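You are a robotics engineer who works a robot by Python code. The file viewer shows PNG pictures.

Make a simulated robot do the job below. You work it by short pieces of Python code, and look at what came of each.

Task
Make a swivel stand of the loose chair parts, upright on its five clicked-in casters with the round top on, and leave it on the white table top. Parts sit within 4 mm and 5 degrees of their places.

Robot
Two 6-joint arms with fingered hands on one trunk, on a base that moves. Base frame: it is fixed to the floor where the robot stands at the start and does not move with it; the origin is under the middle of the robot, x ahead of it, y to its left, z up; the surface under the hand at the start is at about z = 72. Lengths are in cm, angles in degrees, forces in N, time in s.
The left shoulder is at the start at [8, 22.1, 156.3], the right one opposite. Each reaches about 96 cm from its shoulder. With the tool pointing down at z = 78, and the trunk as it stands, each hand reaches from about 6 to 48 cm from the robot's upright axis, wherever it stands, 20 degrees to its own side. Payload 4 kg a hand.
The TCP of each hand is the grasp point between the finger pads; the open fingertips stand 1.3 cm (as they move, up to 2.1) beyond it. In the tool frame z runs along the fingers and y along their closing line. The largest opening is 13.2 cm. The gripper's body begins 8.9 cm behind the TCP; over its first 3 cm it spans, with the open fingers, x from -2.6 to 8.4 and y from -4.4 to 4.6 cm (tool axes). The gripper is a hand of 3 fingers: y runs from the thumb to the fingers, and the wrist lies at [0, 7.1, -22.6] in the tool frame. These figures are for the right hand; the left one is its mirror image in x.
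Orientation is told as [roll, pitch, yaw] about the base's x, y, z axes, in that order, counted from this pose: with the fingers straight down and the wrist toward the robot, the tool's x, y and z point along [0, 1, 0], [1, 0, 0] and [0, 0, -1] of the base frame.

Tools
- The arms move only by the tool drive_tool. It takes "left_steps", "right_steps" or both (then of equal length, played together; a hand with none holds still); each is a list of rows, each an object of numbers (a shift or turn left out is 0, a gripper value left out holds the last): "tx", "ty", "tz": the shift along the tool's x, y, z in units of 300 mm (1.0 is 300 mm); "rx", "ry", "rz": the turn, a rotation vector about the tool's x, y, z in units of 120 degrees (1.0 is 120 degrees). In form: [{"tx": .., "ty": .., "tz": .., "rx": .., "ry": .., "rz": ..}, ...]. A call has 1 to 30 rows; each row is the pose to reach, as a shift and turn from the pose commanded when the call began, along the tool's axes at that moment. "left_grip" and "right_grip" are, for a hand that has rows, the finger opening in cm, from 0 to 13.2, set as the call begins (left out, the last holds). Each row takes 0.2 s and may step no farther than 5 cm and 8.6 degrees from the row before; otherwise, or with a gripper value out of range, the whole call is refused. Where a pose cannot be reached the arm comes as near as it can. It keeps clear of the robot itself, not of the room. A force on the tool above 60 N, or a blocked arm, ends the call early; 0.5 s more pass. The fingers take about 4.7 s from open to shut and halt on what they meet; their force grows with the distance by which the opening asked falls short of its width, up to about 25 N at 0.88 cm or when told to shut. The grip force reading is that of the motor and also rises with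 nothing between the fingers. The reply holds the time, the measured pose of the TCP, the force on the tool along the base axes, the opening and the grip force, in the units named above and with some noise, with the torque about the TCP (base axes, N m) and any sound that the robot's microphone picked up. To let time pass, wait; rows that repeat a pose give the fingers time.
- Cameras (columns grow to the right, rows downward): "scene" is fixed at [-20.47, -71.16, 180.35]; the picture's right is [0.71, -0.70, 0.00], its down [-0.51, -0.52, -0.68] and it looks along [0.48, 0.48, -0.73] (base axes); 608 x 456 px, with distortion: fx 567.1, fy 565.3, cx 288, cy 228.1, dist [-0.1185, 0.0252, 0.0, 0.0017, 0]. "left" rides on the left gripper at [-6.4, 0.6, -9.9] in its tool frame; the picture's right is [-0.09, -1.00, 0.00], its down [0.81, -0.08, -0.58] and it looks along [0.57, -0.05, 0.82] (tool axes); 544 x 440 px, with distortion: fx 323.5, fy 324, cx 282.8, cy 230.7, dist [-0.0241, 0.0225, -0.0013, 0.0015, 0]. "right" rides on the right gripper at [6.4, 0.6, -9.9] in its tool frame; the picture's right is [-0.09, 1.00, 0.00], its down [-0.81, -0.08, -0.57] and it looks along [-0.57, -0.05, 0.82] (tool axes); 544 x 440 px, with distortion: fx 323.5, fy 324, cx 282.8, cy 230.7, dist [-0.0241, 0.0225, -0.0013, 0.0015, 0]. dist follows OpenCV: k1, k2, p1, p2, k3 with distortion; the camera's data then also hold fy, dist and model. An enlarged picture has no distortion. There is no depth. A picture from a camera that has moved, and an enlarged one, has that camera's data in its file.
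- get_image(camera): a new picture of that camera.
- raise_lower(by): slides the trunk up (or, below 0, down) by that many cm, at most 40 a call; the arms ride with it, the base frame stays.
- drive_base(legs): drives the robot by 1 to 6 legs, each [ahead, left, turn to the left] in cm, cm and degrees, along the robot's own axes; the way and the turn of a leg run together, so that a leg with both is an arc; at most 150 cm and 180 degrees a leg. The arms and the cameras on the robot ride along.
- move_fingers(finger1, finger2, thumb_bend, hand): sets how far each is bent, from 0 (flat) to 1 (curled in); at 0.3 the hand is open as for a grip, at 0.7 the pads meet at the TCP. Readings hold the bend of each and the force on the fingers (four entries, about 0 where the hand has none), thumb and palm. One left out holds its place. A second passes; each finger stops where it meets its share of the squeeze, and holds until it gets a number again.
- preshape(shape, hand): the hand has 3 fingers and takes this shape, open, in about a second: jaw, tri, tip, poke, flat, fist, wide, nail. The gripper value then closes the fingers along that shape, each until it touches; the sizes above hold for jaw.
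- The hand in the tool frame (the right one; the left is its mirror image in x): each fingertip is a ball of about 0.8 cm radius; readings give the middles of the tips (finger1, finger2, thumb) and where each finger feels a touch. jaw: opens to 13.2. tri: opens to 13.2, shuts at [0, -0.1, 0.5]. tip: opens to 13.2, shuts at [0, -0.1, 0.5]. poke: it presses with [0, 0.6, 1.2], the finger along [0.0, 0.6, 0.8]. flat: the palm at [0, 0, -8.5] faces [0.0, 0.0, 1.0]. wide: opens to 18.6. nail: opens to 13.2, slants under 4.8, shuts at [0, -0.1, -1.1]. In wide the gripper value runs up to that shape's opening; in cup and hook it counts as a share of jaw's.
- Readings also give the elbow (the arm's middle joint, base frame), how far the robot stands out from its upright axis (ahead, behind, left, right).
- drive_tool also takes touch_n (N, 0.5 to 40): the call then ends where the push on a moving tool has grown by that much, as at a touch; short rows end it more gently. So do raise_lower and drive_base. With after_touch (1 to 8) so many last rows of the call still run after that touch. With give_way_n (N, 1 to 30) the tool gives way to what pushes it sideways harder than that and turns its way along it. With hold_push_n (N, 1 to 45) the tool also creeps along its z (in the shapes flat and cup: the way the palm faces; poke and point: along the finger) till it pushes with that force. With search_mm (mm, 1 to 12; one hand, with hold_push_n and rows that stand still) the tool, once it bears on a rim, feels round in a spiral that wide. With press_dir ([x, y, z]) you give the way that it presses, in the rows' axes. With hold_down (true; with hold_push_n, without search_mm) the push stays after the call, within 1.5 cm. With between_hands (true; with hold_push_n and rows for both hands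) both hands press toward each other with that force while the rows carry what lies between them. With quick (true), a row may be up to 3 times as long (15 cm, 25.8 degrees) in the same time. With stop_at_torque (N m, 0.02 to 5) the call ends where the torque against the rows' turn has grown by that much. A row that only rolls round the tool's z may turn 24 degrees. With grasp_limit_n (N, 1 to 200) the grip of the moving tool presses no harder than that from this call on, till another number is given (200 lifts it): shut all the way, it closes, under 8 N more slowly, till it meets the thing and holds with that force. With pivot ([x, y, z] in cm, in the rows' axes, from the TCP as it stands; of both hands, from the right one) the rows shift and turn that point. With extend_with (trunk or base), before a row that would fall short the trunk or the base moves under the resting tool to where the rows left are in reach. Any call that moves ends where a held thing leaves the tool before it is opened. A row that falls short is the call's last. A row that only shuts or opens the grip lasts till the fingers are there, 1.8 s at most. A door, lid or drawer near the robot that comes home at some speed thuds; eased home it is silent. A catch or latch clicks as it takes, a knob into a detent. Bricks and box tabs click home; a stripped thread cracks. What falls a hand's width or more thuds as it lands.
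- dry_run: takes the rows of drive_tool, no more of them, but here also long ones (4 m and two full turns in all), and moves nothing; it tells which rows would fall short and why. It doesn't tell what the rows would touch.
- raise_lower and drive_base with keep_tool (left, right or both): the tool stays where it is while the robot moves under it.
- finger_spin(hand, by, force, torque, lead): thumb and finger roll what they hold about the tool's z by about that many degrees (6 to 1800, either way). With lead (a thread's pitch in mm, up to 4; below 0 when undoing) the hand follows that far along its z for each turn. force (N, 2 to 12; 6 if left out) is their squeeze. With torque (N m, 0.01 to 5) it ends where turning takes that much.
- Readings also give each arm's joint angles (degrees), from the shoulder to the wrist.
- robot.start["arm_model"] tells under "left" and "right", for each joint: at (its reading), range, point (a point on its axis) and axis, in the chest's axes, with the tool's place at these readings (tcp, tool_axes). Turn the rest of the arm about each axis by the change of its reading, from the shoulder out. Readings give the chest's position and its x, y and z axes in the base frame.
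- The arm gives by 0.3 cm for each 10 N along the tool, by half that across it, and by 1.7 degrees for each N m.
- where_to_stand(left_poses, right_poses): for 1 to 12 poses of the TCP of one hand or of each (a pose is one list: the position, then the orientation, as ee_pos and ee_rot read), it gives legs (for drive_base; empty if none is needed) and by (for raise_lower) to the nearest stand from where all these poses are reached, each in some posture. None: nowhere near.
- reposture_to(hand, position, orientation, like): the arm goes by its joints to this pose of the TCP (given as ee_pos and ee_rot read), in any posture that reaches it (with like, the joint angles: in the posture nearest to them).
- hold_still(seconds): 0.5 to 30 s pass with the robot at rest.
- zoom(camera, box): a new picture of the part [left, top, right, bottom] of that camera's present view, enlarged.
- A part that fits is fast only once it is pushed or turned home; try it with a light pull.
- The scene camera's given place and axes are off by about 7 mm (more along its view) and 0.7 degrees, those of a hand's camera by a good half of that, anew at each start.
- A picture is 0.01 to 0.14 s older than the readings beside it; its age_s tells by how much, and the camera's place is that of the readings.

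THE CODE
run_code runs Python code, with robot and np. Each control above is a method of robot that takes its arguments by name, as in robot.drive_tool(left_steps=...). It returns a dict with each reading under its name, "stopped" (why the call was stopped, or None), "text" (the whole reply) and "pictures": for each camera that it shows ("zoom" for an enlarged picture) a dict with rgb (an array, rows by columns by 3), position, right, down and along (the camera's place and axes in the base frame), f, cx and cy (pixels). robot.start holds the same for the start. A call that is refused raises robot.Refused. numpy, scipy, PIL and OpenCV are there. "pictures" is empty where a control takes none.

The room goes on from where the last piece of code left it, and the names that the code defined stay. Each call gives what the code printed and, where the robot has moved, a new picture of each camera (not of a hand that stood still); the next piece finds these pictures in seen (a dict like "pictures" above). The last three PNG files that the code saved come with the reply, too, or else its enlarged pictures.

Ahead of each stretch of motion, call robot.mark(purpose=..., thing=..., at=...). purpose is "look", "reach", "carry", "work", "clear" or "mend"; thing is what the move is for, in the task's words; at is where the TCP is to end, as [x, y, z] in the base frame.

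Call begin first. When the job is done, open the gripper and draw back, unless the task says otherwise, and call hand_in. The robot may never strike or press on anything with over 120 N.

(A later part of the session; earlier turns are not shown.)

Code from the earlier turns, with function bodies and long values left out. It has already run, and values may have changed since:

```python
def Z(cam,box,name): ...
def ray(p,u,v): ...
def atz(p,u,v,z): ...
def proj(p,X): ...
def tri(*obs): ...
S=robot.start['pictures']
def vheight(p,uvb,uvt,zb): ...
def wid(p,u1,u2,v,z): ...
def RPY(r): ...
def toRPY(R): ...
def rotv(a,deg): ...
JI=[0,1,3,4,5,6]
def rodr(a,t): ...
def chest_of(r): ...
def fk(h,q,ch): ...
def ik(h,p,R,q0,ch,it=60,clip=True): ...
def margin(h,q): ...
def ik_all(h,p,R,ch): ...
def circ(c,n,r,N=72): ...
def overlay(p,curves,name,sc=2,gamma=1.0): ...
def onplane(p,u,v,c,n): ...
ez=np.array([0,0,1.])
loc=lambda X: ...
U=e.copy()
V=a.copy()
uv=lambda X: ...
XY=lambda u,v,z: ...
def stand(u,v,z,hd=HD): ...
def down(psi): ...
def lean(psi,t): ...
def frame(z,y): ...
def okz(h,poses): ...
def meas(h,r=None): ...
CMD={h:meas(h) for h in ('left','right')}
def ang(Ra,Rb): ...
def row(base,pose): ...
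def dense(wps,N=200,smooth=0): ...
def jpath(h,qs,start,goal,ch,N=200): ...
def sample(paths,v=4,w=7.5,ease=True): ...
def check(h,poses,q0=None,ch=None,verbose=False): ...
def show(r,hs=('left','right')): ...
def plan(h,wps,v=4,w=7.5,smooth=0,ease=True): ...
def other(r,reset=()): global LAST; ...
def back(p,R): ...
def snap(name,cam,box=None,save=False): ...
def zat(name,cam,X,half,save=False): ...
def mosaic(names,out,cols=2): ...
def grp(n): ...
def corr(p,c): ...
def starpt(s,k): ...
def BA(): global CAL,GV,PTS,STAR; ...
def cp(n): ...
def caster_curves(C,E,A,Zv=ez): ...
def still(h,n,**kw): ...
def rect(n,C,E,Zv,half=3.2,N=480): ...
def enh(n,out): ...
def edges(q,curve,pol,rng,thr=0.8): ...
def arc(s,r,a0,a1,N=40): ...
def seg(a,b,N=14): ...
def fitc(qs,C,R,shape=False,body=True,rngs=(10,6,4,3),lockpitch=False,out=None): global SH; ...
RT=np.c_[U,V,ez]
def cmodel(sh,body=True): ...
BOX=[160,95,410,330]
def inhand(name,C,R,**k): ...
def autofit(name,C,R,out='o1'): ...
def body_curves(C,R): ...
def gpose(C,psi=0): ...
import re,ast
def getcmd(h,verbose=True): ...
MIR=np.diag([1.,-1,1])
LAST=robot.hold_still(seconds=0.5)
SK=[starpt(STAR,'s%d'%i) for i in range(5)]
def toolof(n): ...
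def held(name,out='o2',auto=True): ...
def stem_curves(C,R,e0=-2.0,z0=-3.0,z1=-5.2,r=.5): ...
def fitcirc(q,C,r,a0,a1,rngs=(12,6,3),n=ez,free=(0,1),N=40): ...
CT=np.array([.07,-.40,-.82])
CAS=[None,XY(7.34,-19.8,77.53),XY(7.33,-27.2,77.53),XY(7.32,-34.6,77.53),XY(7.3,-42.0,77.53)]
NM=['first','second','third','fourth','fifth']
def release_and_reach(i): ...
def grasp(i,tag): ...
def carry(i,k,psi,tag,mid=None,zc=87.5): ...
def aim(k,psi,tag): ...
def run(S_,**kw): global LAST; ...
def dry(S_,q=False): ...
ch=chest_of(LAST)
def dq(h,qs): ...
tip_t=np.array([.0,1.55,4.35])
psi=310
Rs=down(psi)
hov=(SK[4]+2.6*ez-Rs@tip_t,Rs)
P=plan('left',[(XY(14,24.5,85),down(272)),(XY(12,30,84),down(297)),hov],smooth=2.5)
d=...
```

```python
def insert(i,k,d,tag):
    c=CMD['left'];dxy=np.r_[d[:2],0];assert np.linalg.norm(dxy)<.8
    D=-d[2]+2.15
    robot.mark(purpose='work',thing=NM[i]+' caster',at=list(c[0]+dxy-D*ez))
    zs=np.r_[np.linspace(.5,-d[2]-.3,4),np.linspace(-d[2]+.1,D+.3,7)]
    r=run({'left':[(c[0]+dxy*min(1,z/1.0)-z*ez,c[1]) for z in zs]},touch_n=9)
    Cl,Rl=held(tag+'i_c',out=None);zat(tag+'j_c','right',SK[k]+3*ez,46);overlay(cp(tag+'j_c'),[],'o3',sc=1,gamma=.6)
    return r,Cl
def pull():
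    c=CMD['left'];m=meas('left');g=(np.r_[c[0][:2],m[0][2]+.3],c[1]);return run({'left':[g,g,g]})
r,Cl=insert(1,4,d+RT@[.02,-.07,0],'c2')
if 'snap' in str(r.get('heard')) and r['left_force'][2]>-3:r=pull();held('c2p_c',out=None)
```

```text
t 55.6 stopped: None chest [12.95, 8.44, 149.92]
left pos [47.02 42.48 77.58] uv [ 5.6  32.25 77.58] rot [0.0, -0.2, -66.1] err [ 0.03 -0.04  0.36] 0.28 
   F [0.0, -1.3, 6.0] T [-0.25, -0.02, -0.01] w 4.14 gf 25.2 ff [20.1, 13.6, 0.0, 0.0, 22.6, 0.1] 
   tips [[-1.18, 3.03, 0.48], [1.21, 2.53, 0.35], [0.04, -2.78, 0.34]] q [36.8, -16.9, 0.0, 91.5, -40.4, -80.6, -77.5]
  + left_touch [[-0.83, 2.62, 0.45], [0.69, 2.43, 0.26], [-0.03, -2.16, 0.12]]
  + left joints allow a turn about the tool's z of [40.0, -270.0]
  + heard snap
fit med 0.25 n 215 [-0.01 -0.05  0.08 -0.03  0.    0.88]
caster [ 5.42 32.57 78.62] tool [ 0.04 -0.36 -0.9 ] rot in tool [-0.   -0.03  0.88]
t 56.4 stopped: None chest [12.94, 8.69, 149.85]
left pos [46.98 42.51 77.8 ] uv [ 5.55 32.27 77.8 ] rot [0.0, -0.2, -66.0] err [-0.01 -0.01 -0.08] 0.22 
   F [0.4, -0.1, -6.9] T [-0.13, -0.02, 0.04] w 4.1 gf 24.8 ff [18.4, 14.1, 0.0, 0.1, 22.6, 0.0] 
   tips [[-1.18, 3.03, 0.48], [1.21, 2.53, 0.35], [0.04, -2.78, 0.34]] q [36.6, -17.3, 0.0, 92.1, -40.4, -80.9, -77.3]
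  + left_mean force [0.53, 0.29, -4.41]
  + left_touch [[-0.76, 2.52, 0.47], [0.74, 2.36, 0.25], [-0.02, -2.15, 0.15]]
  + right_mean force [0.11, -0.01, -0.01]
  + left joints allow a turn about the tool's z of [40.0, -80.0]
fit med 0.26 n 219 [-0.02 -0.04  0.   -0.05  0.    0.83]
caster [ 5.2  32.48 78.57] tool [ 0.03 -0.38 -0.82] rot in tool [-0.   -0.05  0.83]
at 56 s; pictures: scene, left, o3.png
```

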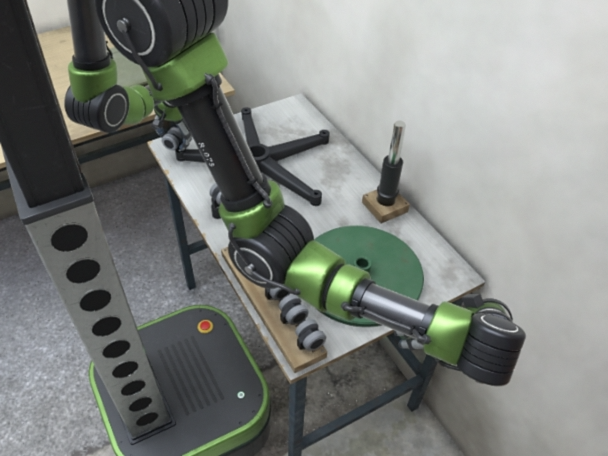

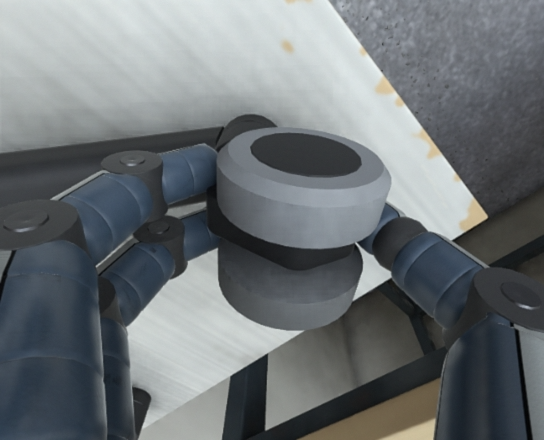

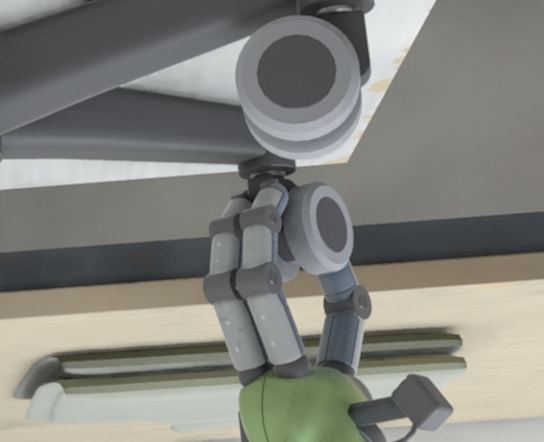

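```python
def release_and_reach(i,mids=()):
    c=CMD['left'];m=meas('left');c0=(np.r_[c[0][:2],77.65],c[1])
    g=gpose(CAS[i],0)
    P=sample({'left':dense([c0,(c0[0]+7.5*ez,c[1])]+list(mids)+[(g[0]+8*ez,g[1]),(g[0]+3*ez,g[1])],smooth=1.8)},4)['left'][:-1]
    P+=[(g[0]+z*ez,g[1]) for z in (2.4,1.2,.4,0)];check('left',P);assert dry({'left':P})
    robot.mark(purpose='clear',thing=NM[i-1]+' caster',at=list(c[0]+6*ez))
    r=run({'left':[c0]*4},left_grip=7.8)
    robot.mark(purpose='reach',thing=NM[i]+' caster',at=list(g[0]))
    return run({'left':P})
def grasp(i,tag):
    snap(tag+'a_c','left',BOX);p,Rh=toolof(tag+'a_c');Ck,Rk=autofit(tag+'a_c',CAS[i],RT@MIR,out=None)
    d=Rh.T@(Ck-p)-[.07,-.45,-.77];print('caster',uv(Ck),'offset',d)
    assert np.abs(d).max()<.6
    g=(CMD['left'][0]+.8*Rh@d,CMD['left'][1]);r=run({'left':[g]*6},left_grip=3.0,grasp_limit_n=19)
    return held(tag+'b_c',out=None)
r=release_and_reach(2,[(XY(17,22,85.5),down(270)),(XY(18,0,85.5),down(220))])
if not r['stopped']:Cl,Rl=grasp(2,'c3')
```

```text
left rows 27 margin 25 err 0.00 maxstep 7 end q [-75.   9.   0.  63. -42. -67. -89.]
every row is in reach
t 57.7 stopped: None chest [12.96, 8.56, 149.78]
left pos [47.03 42.51 77.83] uv [ 5.6  32.28 77.83] rot [0.1, -0.1, -66.0] err [ 0.04 -0.01  0.18] 0.17 
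   F [-0.1, 0.6, -0.2] T [-0.01, 0.02, 0.01] w 7.81 gf 0.0 ff [0.1, 0.1, 0.0, 0.0, 0.1, 0.0] 
   tips [[-1.19, 4.7, 0.46], [1.26, 4.92, 0.42], [-0.01, -4.75, 0.33]] q [36.6, -17.1, 0.0, 92.0, -40.5, -80.9, -77.2]
  + left_mean force [0.26, 0.25, -0.49]
  + right_mean force [0.17, 0.18, 0.07]
  + left joints allow a turn about the tool's z of [40.0, -90.0]
t 63.6 stopped: None chest [12.8, 8.52, 149.91]
left pos [ 31.9  -15.22  76.83] uv [  6.87 -27.39  76.83] rot [0.0, -0.2, 164.3] err [-0.07 -0.18  0.05] 0.28 
   F [0.1, 0.1, -0.3] T [0.01, 0.01, 0.02] w 7.78 gf 0.1 ff [0.1, 0.1, 0.0, 0.1, 0.0, 0.1] 
   tips [[-1.19, 4.7, 0.46], [1.22, 4.64, 0.51], [-0.01, -4.75, 0.33]] q [-75.9, 8.5, 0.0, 63.9, -42.2, -68.0, -88.3]
  + left joints allow a turn about the tool's z of [60.0, -280.0]
fit med 0.25 n 227 [-0.05  0.08  0.11 -0.17  0.    0.12]
caster [  7.26 -27.14  77.64] offset [-0.18 -0.12 -0.01]
t 65.0 stopped: None chest [12.82, 8.51, 149.91]
left pos [ 31.83 -15.    76.76] uv [  6.74 -27.19  76.76] rot [0.0, -0.1, 164.3] err [-0.26 -0.07 -0.03] 0.22 
   F [0.3, -0.4, 0.4] T [0.04, -0.04, 0.02] w 4.33 gf 18.8 ff [9.3, 8.0, 0.0, 0.0, 17.7, 0.0] 
   tips [[-1.27, 2.99, 0.52], [1.2, 2.92, 0.48], [0.01, -2.83, 0.31]] q [-75.9, 8.3, 0.0, 64.1, -42.3, -68.0, -88.3]
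  + left_mean force [0.75, -0.05, 0.04]
  + left_touch [[-0.67, 2.61, 0.52], [0.75, 2.58, 0.54], [0.1, -2.12, 0.14]]
  + right_mean force [0.08, -0.03, -0.06]
  + left joints allow a turn about the tool's z of [60.0, -280.0]
fit med 0.25 n 212 [ 0.06  0.01 -0.   -0.36  0.    0.37]
caster [  7.04 -27.29  77.66] tool [ 0.08 -0.31 -0.97] rot in tool [-0.   -0.36  0.37]
at 65 s; pictures: scene, left, 189_zoom.png, 191_zoom.png
```

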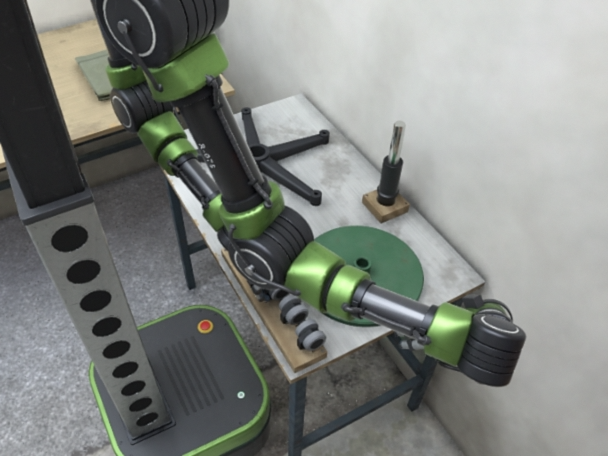

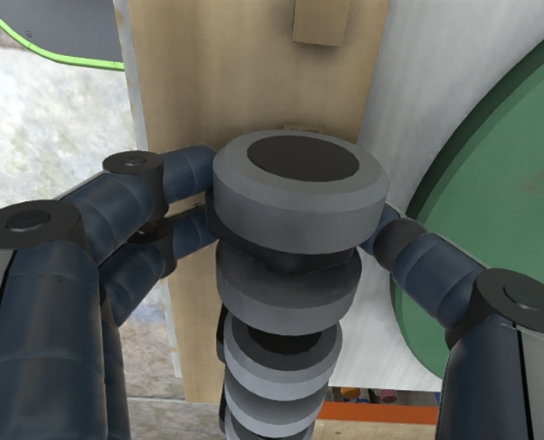

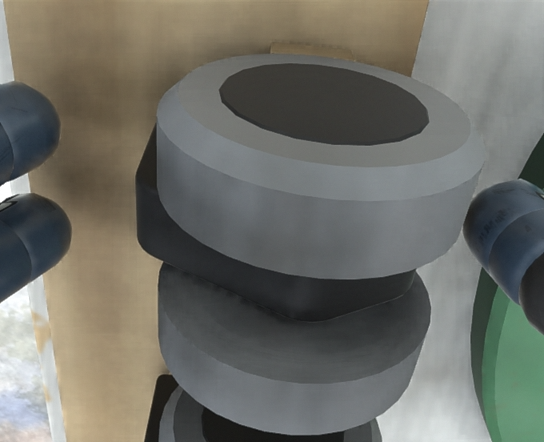

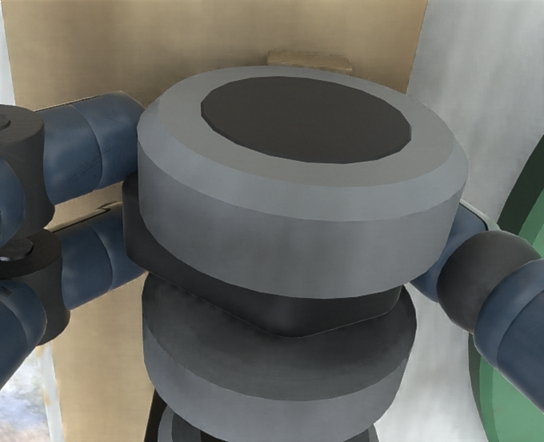

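```python
tip_t=np.array([.07,1.4,4.3])
def carry(i,k,psi,tag,mid=None,zc=86):
    Rs=down(psi);hov=(SK[k]+3*ez-Rs@tip_t,Rs)
    c=CMD['left'];P=[(c[0]+z*ez,c[1]) for z in (.3,1,2)]
    a_=np.r_[c[0][:2],zc-2];b_=np.r_[hov[0][:2],zc-1];Rm=down((180+psi)/2)
    m_=XY(*mid,zc) if mid else np.r_[((a_+b_)/2)[:2],zc]
    P+=sample({'left':dense([P[-1],(a_,c[1]),(m_,Rm),(b_,Rs),hov],smooth=2.5)},4)['left'];check('left',P+[(hov[0]-5.5*ez,Rs)]);assert dry({'left':P+[(hov[0]-5.5*ez,Rs)]})
    robot.mark(purpose='carry',thing=NM[i]+' caster',at=list(hov[0]-5.1*ez))
    return run({'left':P+[P[-1]]})
r=carry(2,3,250,'c3',mid=(20,2));d=aim(3,250,'c3')
```

```text
left rows 26 margin 32 err 0.01 maxstep 15 end q [  29.   17.    0.   53.  -38.  -44. -116.]
every row is in reach
t 70.8 stopped: None chest [12.99, 8.48, 150.04]
left pos [74.87 43.09 82.68] uv [32.22 40.46 82.68] rot [0.1, 0.2, -125.9] err [ 0.11  0.13 -0.09] 0.22 
   F [-0.1, 0.3, -1.1] T [0.0, -0.02, 0.02] w 4.3 gf 19.2 ff [9.4, 8.4, 0.1, 0.0, 16.6, 0.0] 
   tips [[-1.27, 2.99, 0.52], [1.2, 2.92, 0.48], [0.01, -2.83, 0.31]] q [29.0, 12.2, 0.0, 69.5, -31.8, -53.8, -125.8]
  + left_touch [[-0.68, 2.57, 0.45], [0.77, 2.62, 0.46], [0.0, -2.19, 0.22]]
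  + left joints allow a turn about the tool's z of [30.0, -110.0]
fit med 0.25 n 204 [-0.04 -0.06 -0.01  0.03 -0.    0.36]
caster [32.43 40.7  83.68] tool [ 0.07 -0.33 -0.96] rot in tool [0.   0.03 0.36]
circle [31.74 39.07 75.47] shift [0.01 0.1  0.  ] med 0.66 n 35
to go [-0.1  -0.03 -3.01]
at 71 s; pictures: scene, left, o1.png, o2.png
```

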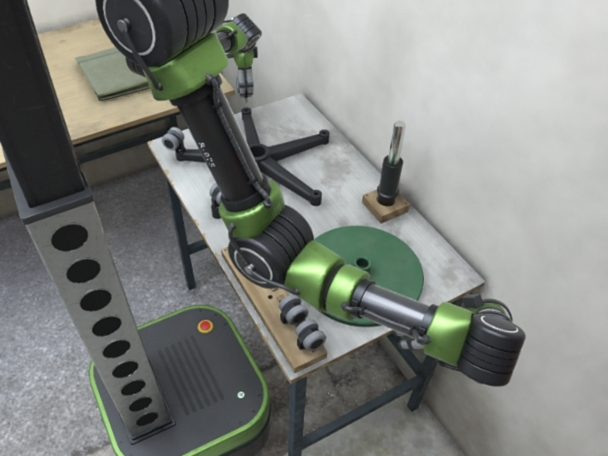

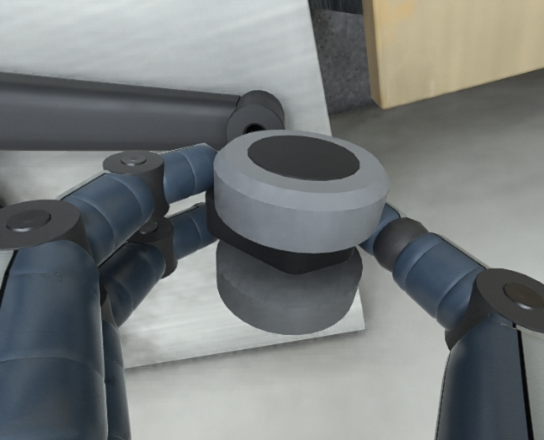

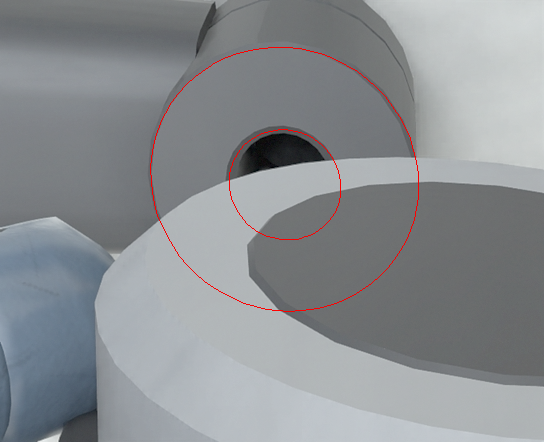

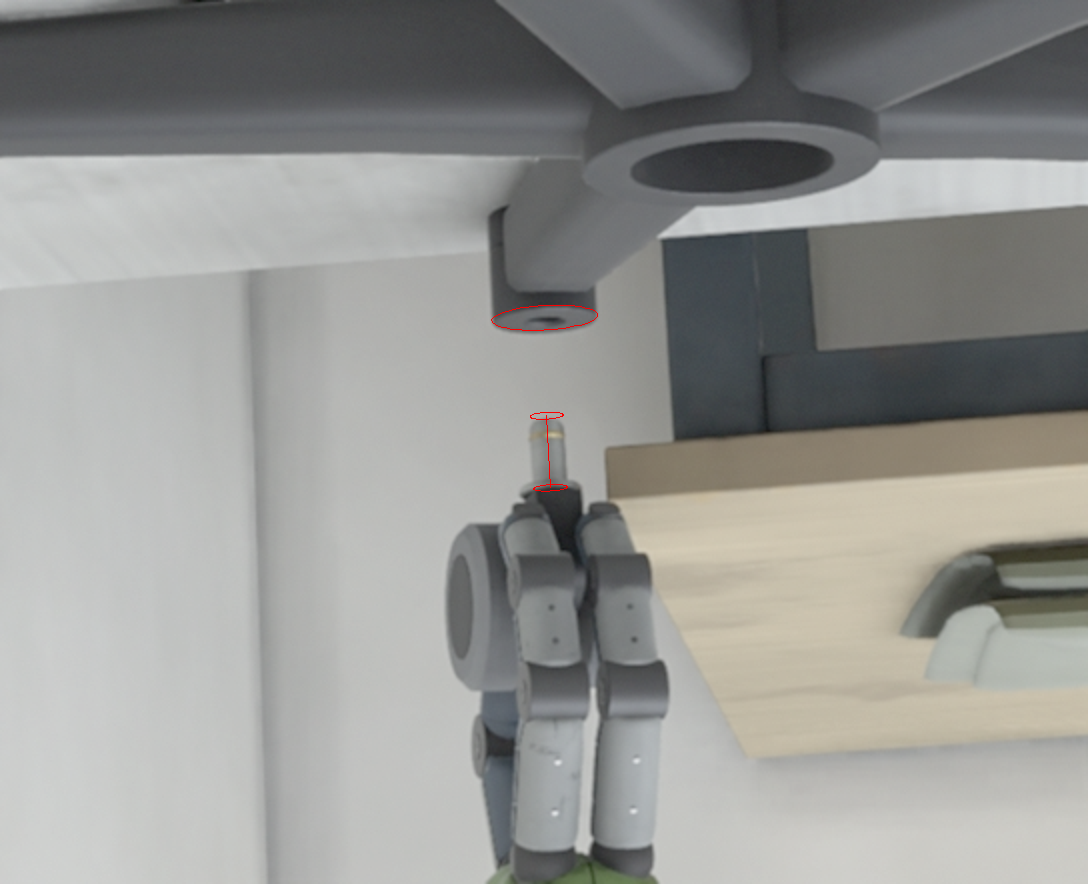

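```python
r,Cl=insert(2,3,d,'c3');ok='snap' in str(r.get('heard'))
if ok and r['left_force'][2]>-3:r=pull();Cl,_=held('c3p_c',out=None)
ok=ok and r['left_force'][2]<-3
print('OK',ok)
```

```text
t 73.8 stopped: None chest [12.96, 8.49, 150.05]
left pos [74.65 42.96 77.6 ] uv [32.04 40.28 77.6 ] rot [0.2, 0.2, -125.9] err [-0.    0.    0.29] 0.28 
   F [1.9, 3.1, 4.7] T [-0.06, 0.04, -0.04] w 4.17 gf 19.3 ff [9.5, 8.1, 0.1, 0.0, 19.5, 0.0] 
   tips [[-1.24, 2.78, 0.37], [1.21, 2.89, 0.46], [0.04, -2.9, 0.46]] q [29.0, 15.1, 0.0, 56.5, -36.6, -45.5, -118.3]
  + left_touch [[-0.68, 2.55, 0.37], [0.69, 2.56, 0.44], [0.01, -2.3, 0.3]]
  + left joints allow a turn about the tool's z of [30.0, -60.0]
fit med 0.25 n 210 [ 0.07 -0.07 -0.19 -0.32  0.    0.32]
caster [32.41 40.75 78.61] tool [ 0.08 -0.51 -0.93] rot in tool [-0.   -0.32  0.32]
OK False
at 74 s; pictures: scene, left, o3.png
```

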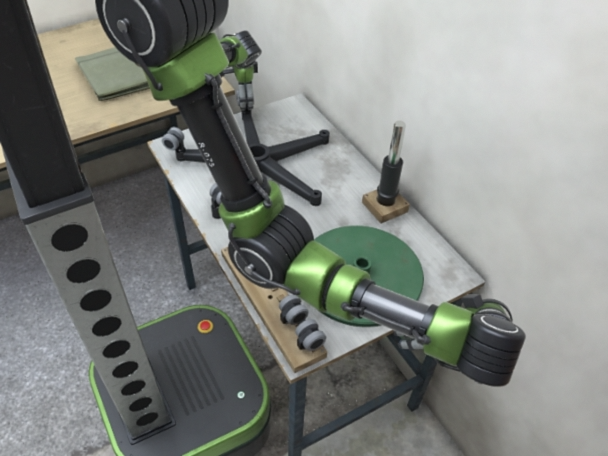

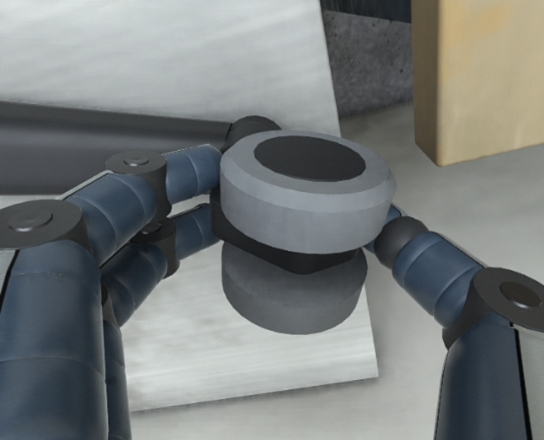

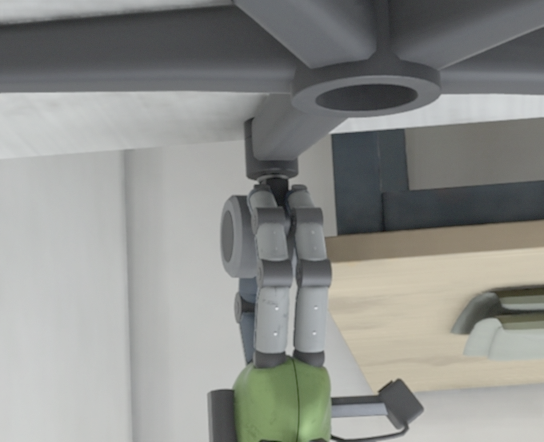

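```python
c=CMD['left'];r=run({'left':[(c[0]+.1*V-z*ez,c[1]) for z in (.15,.3,.45)]},touch_n=9)
ok='snap' in str(r.get('heard'))
if ok and r['left_force'][2]>-3:r=pull()
Cl,_=held('c3p_c',out=None)
print('OK',ok and r['left_force'][2]<-3)
```

```text
t 74.8 stopped: None chest [12.86, 8.48, 149.87]
left pos [74.84 43.09 77.59] uv [32.19 40.46 77.59] rot [0.2, 0.1, -125.9] err [0.16 0.04 0.73] 0.22 
   F [-0.8, 0.2, 11.1] T [-0.17, 0.14, 0.0] w 4.18 gf 18.7 ff [11.7, 9.5, 0.1, 0.1, 18.5, 0.1] 
   tips [[-1.24, 2.78, 0.37], [1.21, 2.89, 0.46], [0.04, -2.9, 0.46]] q [29.1, 15.9, 0.0, 55.0, -36.8, -44.9, -118.1]
  + left_touch [[-0.73, 2.46, 0.42], [0.67, 2.51, 0.49], [0.06, -2.4, 0.31]]
  + left joints allow a turn about the tool's z of [30.0, -60.0]
  + heard snap
t 75.8 stopped: None chest [13.12, 8.65, 149.99]
left pos [74.63 43.16 77.69] uv [31.97 40.47 77.69] rot [0.0, 0.1, -125.8] err [-0.05  0.11 -0.2 ] 0.14 
   F [1.5, 0.8, -5.9] T [-0.06, 0.03, 0.04] w 4.16 gf 18.7 ff [9.3, 9.5, 0.0, 0.0, 19.1, 0.0] 
   tips [[-1.18, 2.91, 0.5], [1.21, 2.89, 0.46], [0.04, -2.9, 0.46]] q [29.2, 14.8, 0.0, 57.3, -36.1, -45.9, -119.1]
  + left_mean force [1.5, 0.74, -5.0]
  + left_touch [[-0.73, 2.53, 0.48], [0.71, 2.53, 0.5], [0.01, -2.33, 0.27]]
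  + right_mean force [-0.13, 0.04, 0.03]
  + left joints allow a turn about the tool's z of [30.0, -70.0]
fit med 0.25 n 216 [-0.1   0.05  0.19 -0.2   0.    0.17]
caster [32.15 40.89 78.71] tool [ 0.08 -0.47 -0.86] rot in tool [-0.   -0.2   0.17]
OK True
at 76 s; pictures: scene, 208_zoom.png
```

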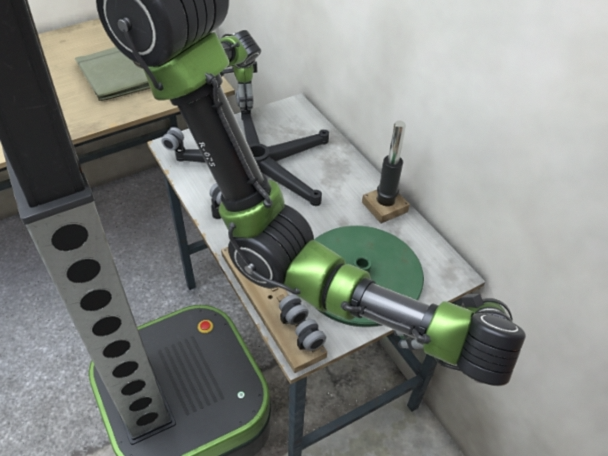

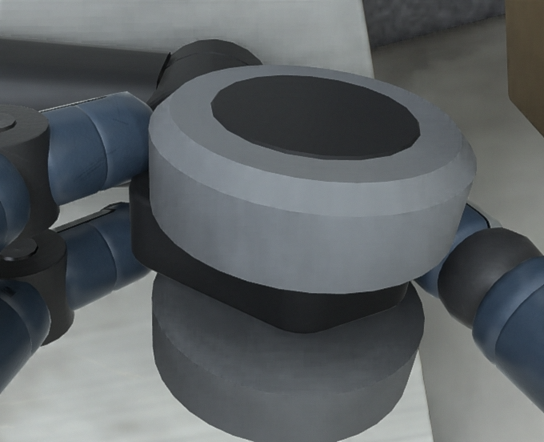

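```python
chH=(chest_of(LAST)[0]-7*ez,chest_of(LAST)[1])
def rollframe(z,phi):  # phi 0: y toward the robot, 90: y up
    z=np.array(z,float)/np.linalg.norm(z);b=-U-z*(-U@z);b/=np.linalg.norm(b);u_=np.cross(z,b);u_*=np.sign(u_[2]);return frame(z,b*np.cos(np.radians(phi))+u_*np.sin(np.radians(phi)))
for H in [(24,0,108)]:
  for h,z in (('left',-V),('right',V)):
    for phi in range(-120,121,30):
        print(h,phi,[(q[JI].round(0),round(margin(h,q))) for q in ik_all(h,XY(*H),rollframe(z,phi),chH)])
for psi in (93,123,165,195,237,267,309):print('pick',psi,[(q[JI].round(0),round(margin('left',q))) for q in ik_all('left',XY(24.7,17.6,74.6),down(psi),chH)])
for psi in (-110,-90,-60,-30,120,150,180):print('place',psi,[(q[JI].round(0),round(margin('right',q))) for q in ik_all('right',XY(26,15,79),down(psi),chH)])
for i in (3,4):
    g=gpose(CAS[i],0);c=CMD['left'];dry(plan('left',[(c[0]+8*ez,c[1]),(XY(20,0,85),down(215)),(g[0]+8*ez,g[1])]+([g] if i==3 else [])))
```

```text
left -120 [(array([  16.,    1.,   89.,  130., -121.,   76.]), -6), (array([  16.,    1.,   89.,  -50.,  121., -104.]), -6)]
left -90 [(array([  17.,   -4.,   93.,  131., -103.,  100.]), 12), (array([ 17.,  -4.,  93., -49., 103., -80.]), 12)]
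left -60 [(array([ 19.,  -9.,  99., 124., -86., 125.]), 29), (array([ 19.,  -9.,  99., -56.,  86., -55.]), 29)]
left -30 [(array([ 20., -13., 107., 108., -73., 155.]), 17), (array([ 20., -13., 107., -72.,  73., -25.]), 40)]
left 0 [(array([  21.,  -14.,  114.,   86.,  -71., -169.]), 3), (array([ 21., -14., 114., -94.,  71.,  11.]), 33)]
left 30 [(array([  20.,  -12.,  119.,   67.,  -81., -135.]), 28), (array([  20.,  -12.,  119., -113.,   81.,   45.]), 28)]
left 60 [(array([  19.,   -8.,  119.,   57.,  -98., -107.]), 17), (array([  19.,   -8.,  119., -123.,   98.,   73.]), 17)]
left 90 [(array([  17.,   -2.,  115.,   55., -117.,  -82.]), -2), (array([  17.,   -2.,  115., -125.,  117.,   98.]), -2)]
left 120 [(array([  16.,    3.,  108.,   62., -132.,  -55.]), -17), (array([  16.,    3.,  108., -118.,  132.,  125.]), -17)]
right -120 [(array([-14.,   2.,  88., 124., -98.,  58.]), 17), (array([ -14.,    2.,   88.,  -56.,   98., -122.]), 17)]
right -90 [(array([-15.,  -3.,  92., 131., -79.,  79.]), 33), (array([ -15.,   -3.,   92.,  -49.,   79., -101.]), 36)]
right -60 [(array([-17.,  -9.,  99., 131., -58., 103.]), 33), (array([-17.,  -9.,  99., -49.,  58., -77.]), 48)]
right -30 [(array([-18., -13., 107., 115., -38., 139.]), 33), (array([-18., -13., 107., -65.,  38., -41.]), 40)]
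right 0 [(array([ -19.,  -14.,  114.,   74.,  -33., -161.]), 11), (array([ -19.,  -14.,  114., -106.,   33.,   19.]), 33)]
right 30 [(array([ -18.,  -12.,  118.,   47.,  -50., -114.]), 29), (array([ -18.,  -12.,  118., -133.,   50.,   66.]), 29)]
right 60 [(array([-17.,  -7., 118.,  42., -73., -86.]), 29), (array([ -17.,   -7.,  118., -138.,   73.,   94.]), 26)]
right 90 [(array([-15.,  -2., 114.,  48., -94., -63.]), 21), (array([ -15.,   -2.,  114., -132.,   94.,  117.]), 21)]
right 120 [(array([ -14.,    3.,  107.,   60., -109.,  -40.]), 6), (array([ -14.,    3.,  107., -120.,  109.,  140.]), 6)]
pick 93 [(array([ 20.,  -1.,  83.,  38., -95.,  72.]), 20), (array([  20.,   -1.,   83., -142.,   95., -108.]), 20)]
pick 123 [(array([ 20.,  -7.,  89.,  40., -76.,  95.]), 39), (array([  20.,   -7.,   89., -140.,   76.,  -85.]), 24)]
pick 165 [(array([ 15., -13.,  95.,  25., -49., 140.]), 32), (array([  15.,  -13.,   95., -155.,   49.,  -40.]), 9)]
pick 195 [(array([   7.,  -14.,   96.,   -8.,  -43., -168.]), 4), (array([  7., -14.,  96., 172.,  43.,  12.]), -8)]
pick 237 [(array([  -1.,  -10.,   92.,  -37.,  -64., -110.]), 51), (array([ -1., -10.,  92., 143.,  64.,  70.]), 21)]
pick 267 [(array([ -3.,  -4.,  87., -40., -84., -85.]), 31), (array([ -3.,  -4.,  87., 140.,  84.,  95.]), 24)]
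pick 309 [(array([   0.,    3.,   79.,  -31., -107.,  -53.]), 8), (array([  0.,   3.,  79., 149., 107., 127.]), 8)]
place -110 [(array([-50.,  25.,  56.,  19., -44., 151.]), 21), (array([ -50.,   25.,   56., -161.,   44.,  -29.]), 3)]
place -90 [(array([-48.,  28.,  51.,  33., -53., 123.]), 49), (array([ -48.,   28.,   51., -147.,   53.,  -57.]), 17)]
place -60 [(array([-46.,  36.,  37.,  42., -67.,  91.]), 35), (array([ -46.,   36.,   37., -138.,   67.,  -89.]), 26)]
place -30 []
place 120 []
place 150 [(array([-59.,  44.,  22., -43., -71., -75.]), 20), (array([-59.,  44.,  22., 137.,  71., 105.]), 20)]
place 180 [(array([ -58.,   31.,   46.,  -39.,  -60., -107.]), 44), (array([-58.,  31.,  46., 141.,  60.,  73.]), 23)]
every row is in reach
left hand would fall short: row 25, 26 (row 25: the arm would meet the other arm; short by 3.3 cm and 3.0 degrees; no clear posture reaches the last pose from here; it does with the base -7.1 cm ahead and -7.1 to the left; it does with the tool turned by [-14.0, 4.0, 0.0] degrees about the base axes; with extend_with the robot looks for a place from which the rows are in reach)
at 76 s; pictures: scene
```

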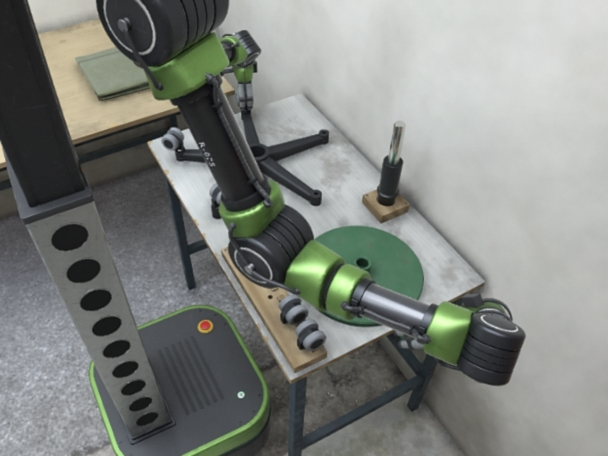

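```python
r=release_and_reach(3,[(XY(20,0,85),down(215))])
if not r['stopped']:
    Cl,Rl=grasp(3,'c4');p,Rh=toolof('c4b_c')
    if np.abs(Rh.T@(Cl-p)-CT).max()<.3 and 3.9<LAST['left_gripper_width']<4.6:
        r=carry(3,1,195,'c4',zc=85);d=aim(1,195,'c4')
```

```text
left rows 28 margin 29 err 0.00 maxstep 9 end q [-78.  24.   0.  41. -45. -64. -82.]
every row is in reach
t 77.0 stopped: None chest [13.07, 8.57, 149.82]
left pos [74.76 43.17 77.79] uv [32.09 40.51 77.79] rot [0.0, 0.1, -125.8] err [0.08 0.12 0.14] 0.14 
   F [-0.4, -0.5, -0.2] T [-0.01, 0.0, 0.04] w 7.67 gf 0.1 ff [0.1, 0.0, 0.0, 0.0, 0.1, 0.0] 
   tips [[-1.19, 4.68, 0.55], [1.25, 4.63, 0.54], [0.02, -4.79, 0.46]] q [29.1, 15.2, 0.0, 56.5, -36.3, -45.7, -118.7]
  + left_mean force [-0.33, 0.37, -0.79]
  + right_mean force [0.02, 0.12, -0.14]
  + left joints allow a turn about the tool's z of [30.0, -60.0]
t 83.2 stopped: None chest [12.86, 8.39, 149.97]
left pos [ 29.91 -22.37  76.74] uv [  6.91 -34.81  76.74] rot [0.0, 0.1, 164.4] err [-0.02 -0.21 -0.04] 0.32 
   F [-0.4, 0.6, -0.3] T [-0.01, -0.01, -0.01] w 7.69 gf 0.0 ff [0.0, 0.1, 0.1, 0.0, 0.0, 0.0] 
   tips [[-1.19, 4.68, 0.55], [1.18, 4.72, 0.51], [0.02, -4.79, 0.46]] q [-77.9, 23.4, 0.0, 42.3, -44.4, -64.4, -81.8]
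  + left joints allow a turn about the tool's z of [60.0, -20.0]
fit med 0.25 n 225 [-0.02  0.07  0.09 -0.16  0.    0.16]
caster [  7.32 -34.68  77.62] offset [-0.15 -0.01  0.  ]
t 85.4 stopped: None chest [12.84, 8.37, 149.97]
left pos [ 29.88 -22.07  76.78] uv [  6.8  -34.53  76.78] rot [-0.1, 0.0, 164.4] err [-0.09 -0.03  0.  ] 0.32 
   F [-1.6, 1.0, -0.2] T [0.05, 0.07, -0.03] w 4.29 gf 18.5 ff [9.0, 10.1, 0.0, 0.1, 16.8, 0.0] 
   tips [[-1.18, 2.84, 0.55], [1.19, 2.94, 0.49], [0.07, -2.78, 0.28]] q [-77.8, 22.6, 0.0, 43.7, -44.1, -64.8, -82.4]
  + left_mean force [-0.6, 0.26, 0.21]
  + left_touch [[-0.7, 2.65, 0.48], [0.68, 2.54, 0.45], [-0.01, -2.15, 0.18]]
  + right_mean force [-0.09, 0.03, 0.06]
  + left joints allow a turn about the tool's z of [60.0, -30.0]
fit med 0.25 n 216 [-0.07 -0.02 -0.08 -0.13  0.    0.19]
caster [  7.24 -34.47  77.74] tool [ 0.1  -0.33 -0.89] rot in tool [-0.   -0.13  0.19]
left rows 17 margin 30 err 0.01 maxstep 13 end q [ -25.    7.    0.   66.  -35.  -46. -121.]
every row is in reach
t 89.4 stopped: None chest [12.97, 8.46, 149.77]
left pos [63.43  0.89 82.84] uv [32.78 -3.26 82.84] rot [0.0, 0.2, 179.1] err [-0.17  0.16  0.07] 0.2 
   F [-0.2, -0.5, -1.5] T [-0.02, 0.0, 0.0] w 4.33 gf 19.5 ff [9.5, 10.6, 0.0, 0.1, 18.3, 0.0] 
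   tips [[-1.27, 2.83, 0.54], [1.16, 2.75, 0.51], [-0.05, -2.92, 0.25]] q [-25.4, 3.2, 0.0, 81.0, -30.6, -55.8, -128.0]
  + left_touch [[-0.72, 2.46, 0.39], [0.7, 2.5, 0.55], [-0.01, -2.25, 0.21]]
  + left joints allow a turn about the tool's z of [30.0, -320.0]
fit med 0.25 n 203 [ 0.01 -0.03 -0.06 -0.18 -0.    0.22]
caster [33.06 -3.21 83.8 ] tool [ 0.1  -0.41 -0.91] rot in tool [ 0.   -0.18  0.22]
circle [31.43 -3.73 75.47] shift [-0.22  0.06  0.  ] med 0.41 n 33
to go [ 0.03 -0.09 -3.13]
at 89 s; pictures: scene, left, o1.png, o2.png
```

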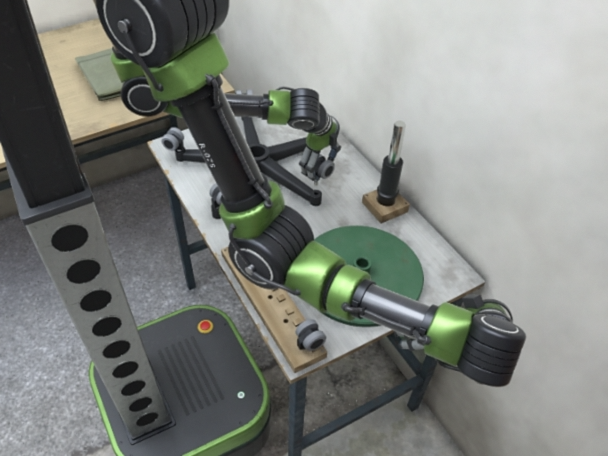

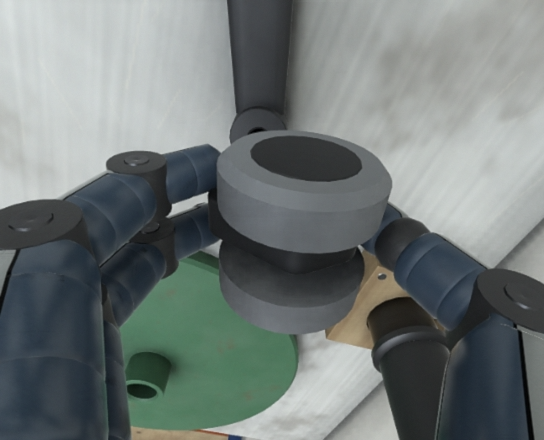

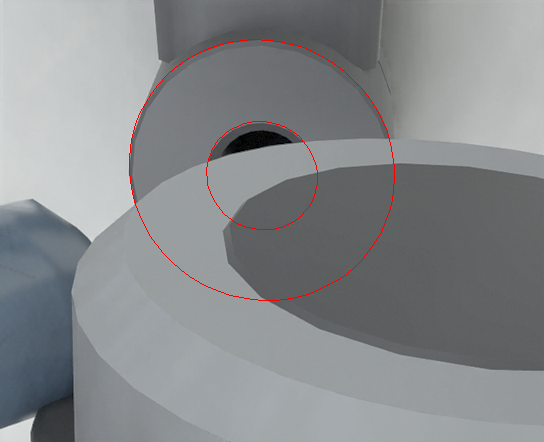

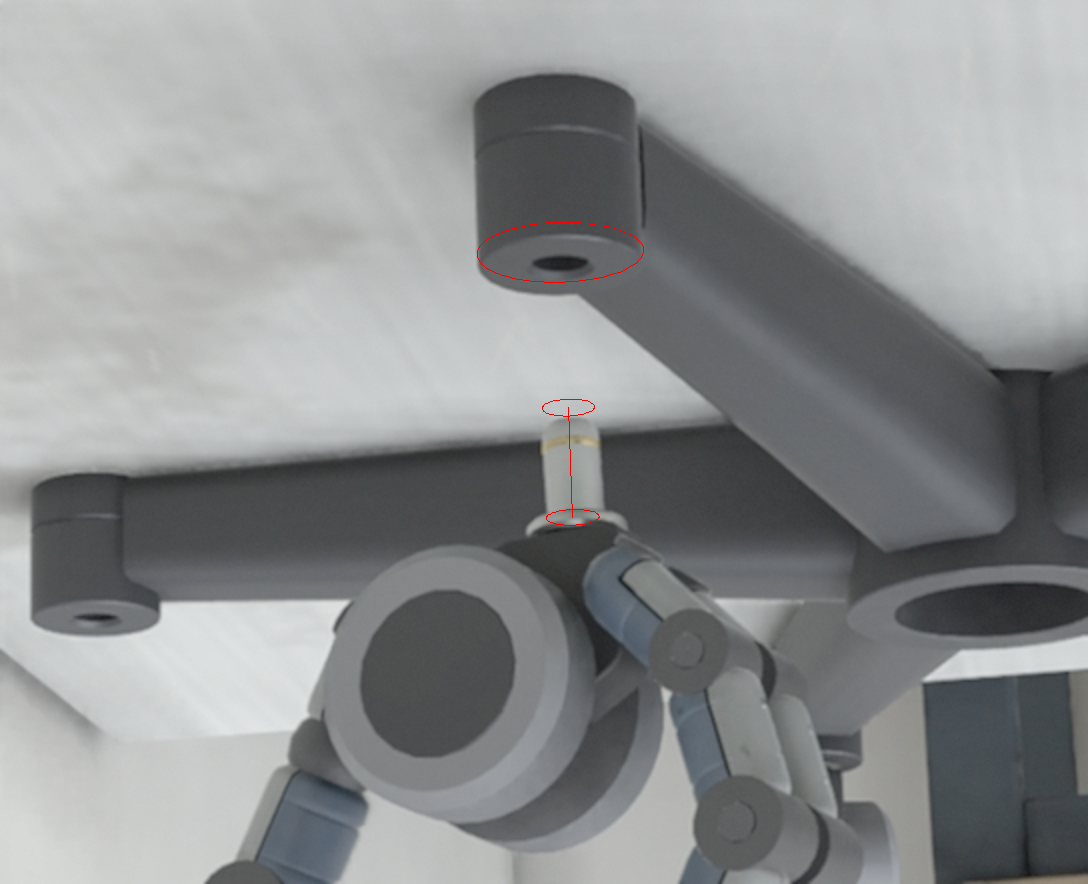

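```python
snap('c4h_boss','left',[100,340,192,415]);snap('c4h_col','left',[320,250,460,420])
def insert(i,k,d,tag):
    c=CMD['left'];dxy=np.r_[d[:2],0];assert np.linalg.norm(dxy)<.8
    D=-d[2]+2.15
    robot.mark(purpose='work',thing=NM[i]+' caster',at=list(c[0]+dxy-D*ez))
    zs=np.r_[np.linspace(.5,-d[2]-.3,4),np.linspace(-d[2]+.1,D+.75,8)]
    r=run({'left':[(c[0]+dxy*min(1,z/1.0)-z*ez,c[1]) for z in zs]},touch_n=13)
    Cl,Rl=held(tag+'i_c',out=None);zat(tag+'j_c','right',SK[k]+3*ez,46);overlay(cp(tag+'j_c'),[],'o3',sc=1,gamma=.6)
    ok='snap' in str(r.get('heard'))
    if ok and r['left_force'][2]>-3:r=pull();Cl,_=held(tag+'p_c',out=None)
    print('OK',ok and r['left_force'][2]<-3);return r
r=insert(3,1,d,'c4')
```

```text
t 92.9 stopped: stopped in row 12 (left hand): the force on the tool changed by as much as was asked; the commanded pose now lies on the row's line, as far along as the tool got chest [12.96, 8.48, 149.76]
left pos [63.51  0.78 77.53] uv [32.88 -3.34 77.53] rot [0.0, -0.1, 179.1] err [-0.06  0.16 -0.01] 0.11 
   F [0.3, 1.6, 1.8] T [-0.01, 0.12, -0.03] w 4.42 gf 19.0 ff [12.6, 10.9, 0.0, 0.1, 18.8, 0.0] 
   tips [[-1.26, 2.75, 0.45], [1.26, 2.65, 0.41], [-0.05, -2.92, 0.25]] q [-25.4, 6.3, 0.0, 68.2, -34.6, -47.8, -121.5]
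  + left_touch [[-0.67, 2.5, 0.36], [0.67, 2.47, 0.47], [0.02, -2.42, 0.22]]
  + left joints allow a turn about the tool's z of [30.0, -120.0]
  + heard snap
  + stopped in row 12 (left hand) the force on the tool changed by as much as was asked; the commanded pose now lies on the row's line, as far along as the tool got
fit med 0.25 n 214 [-0.03 -0.01 -0.01 -0.15  0.    0.39]
caster [33.42 -3.34 78.47] tool [ 0.08 -0.52 -0.96] rot in tool [-0.   -0.15  0.39]
t 93.6 stopped: None chest [13.02, 8.48, 149.76]
left pos [63.51  0.78 77.57] uv [32.88 -3.34 77.57] rot [-0.1, -0.2, 179.2] err [-0.06  0.16 -0.26] 0.26 
   F [0.1, 1.8, -3.8] T [0.01, 0.1, -0.03] w 4.42 gf 19.2 ff [11.7, 10.6, 0.1, 0.0, 18.1, 0.1] 
   tips [[-1.26, 2.75, 0.45], [1.26, 2.65, 0.41], [-0.04, -3.0, 0.22]] q [-25.5, 6.2, 0.0, 68.4, -34.5, -47.9, -121.5]
  + left_mean force [-0.22, 2.57, -2.38]
  + left_touch [[-0.69, 2.55, 0.36], [0.71, 2.46, 0.44], [-0.03, -2.41, 0.21]]
  + right_mean force [0.3, -0.07, 0.09]
  + left joints allow a turn about the tool's z of [30.0, -320.0]
fit med 0.25 n 211 [-0.03 -0.01 -0.06 -0.13 -0.    0.39]
caster [33.43 -3.33 78.46] tool [ 0.08 -0.52 -0.91] rot in tool [ 0.   -0.13  0.39]
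OK True
at 94 s; pictures: scene, left, o3.png
```

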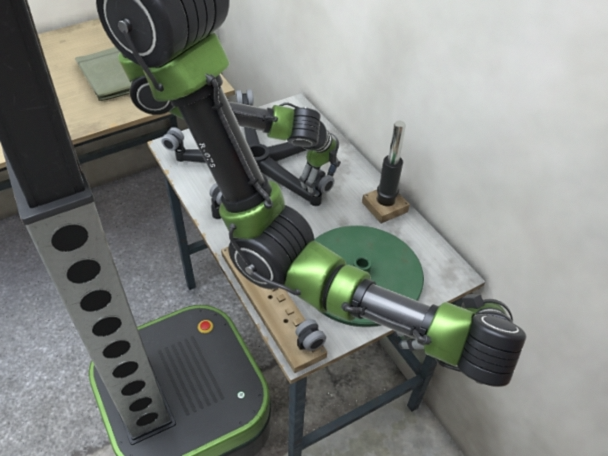

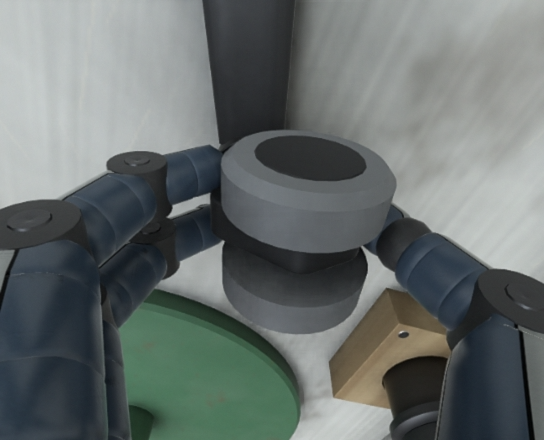

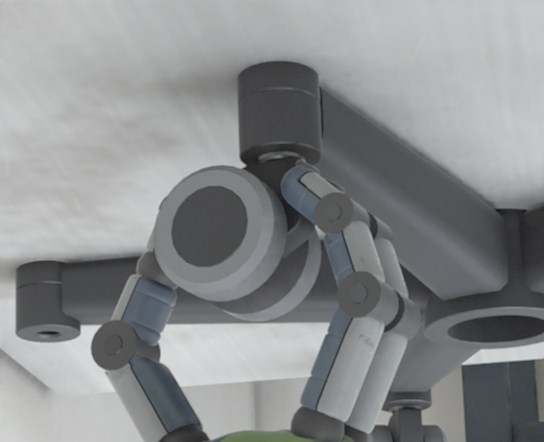

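```python
q=corr(S['right'],CAL['right'])
for nm,b,t in [('post1',(177,207),(117,335)),('post2',(279,222),(278,438))]:
    B,T=vheight(q,b,t,0);print(nm,uv(B),uv(T))
ch=chest_of(LAST);CMD['right']=getcmd('right')
qr0=np.array(LAST['right_joint angles'])
c=CMD['left'];c0=(np.r_[c[0][:2],77.65],c[1]);g=gpose(CAS[4],0)
LP=dense([c0,(c0[0]+7.5*ez,c[1]),(g[0]+9*ez,g[1])],smooth=1.8)
for sh in [(0,-3,6),(0,-4,10),(2,-5,10),(0,-7,8)]:
    gr=(CMD['right'][0]+RT@sh,rotv(U,12)@CMD['right'][1])
    P=sample({'left':LP,'right':dense([CMD['right'],gr])});qq=check('right',P['right']);pts=fk('right',qq,ch)[2];print(sh,uv(pts[2]),uv(pts[4]));dry(P)
for dq_ in [(0,14,0,-10,10,0,0),(-8,16,0,-25,5,0,0),(15,12,0,-20,5,0,0)]:
    qq=qr0+dq_;gr=fk('right',qq,ch);print(dq_,uv(gr[0]),uv(gr[2][2]),uv(gr[2][4]))
    dry(sample({'left':LP,'right':jpath('right',[qr0,qq],CMD['right'],gr[:2],ch)}))
```

```text
post1 [ 11.18 -95.7    0.  ] [ 12.28 -96.12  60.74]
post2 [ 52.66 -95.32   0.  ] [ 53.05 -95.26  81.31]
cmd [ 35.96 -51.35  98.7 ] [-39.62   0.1  163.7 ] vs tracked [ 0.08 -0.01 -0.  ] 0.21 meas-cmd [ 0.03  0.08 -0.02] 0.13 res 0.02
right rows 15 margin 7 err 0.01 maxstep 1 end q [  64.   28.    0.   69.   62. -108.  151.]
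(0, -3, 6) [ -1.45 -50.65 118.35] [ 13.46 -81.65 118.7 ]
every row is in reach
right rows 15 margin 4 err 0.01 maxstep 1 end q [  64.   30.    0.   73.   64. -111.  156.]
(0, -4, 10) [ -1.13 -51.7  119.1 ] [ 13.46 -82.65 122.7 ]
every row is in reach
right rows 15 margin 6 err 0.01 maxstep 1 end q [  63.   33.    0.   67.   63. -109.  155.]
(2, -5, 10) [  0.08 -52.96 120.36] [ 15.46 -83.65 122.7 ]
every row is in reach
right rows 15 margin 6 err 0.01 maxstep 2 end q [  65.   35.    0.   61.   62. -109.  149.]
(0, -7, 8) [ -0.54 -54.22 121.08] [ 13.46 -85.65 120.7 ]
every row is in reach
(0, 14, 0, -10, 10, 0, 0) [ 26.6  -67.21 107.72] [  0.44 -52.03 119.85] [ 16.76 -82.15 123.18]
every row is in reach
(-8, 16, 0, -25, 5, 0, 0) [ 28.76 -60.51 101.73] [  3.75 -51.15 120.67] [ 24.03 -78.58 116.22]
every row is in reach
(15, 12, 0, -20, 5, 0, 0) [ 14.04 -71.84 100.5 ] [ -5.4  -53.15 119.06] [  2.57 -86.4  115.18]
every row is in reach
at 94 s; pictures: scene
```

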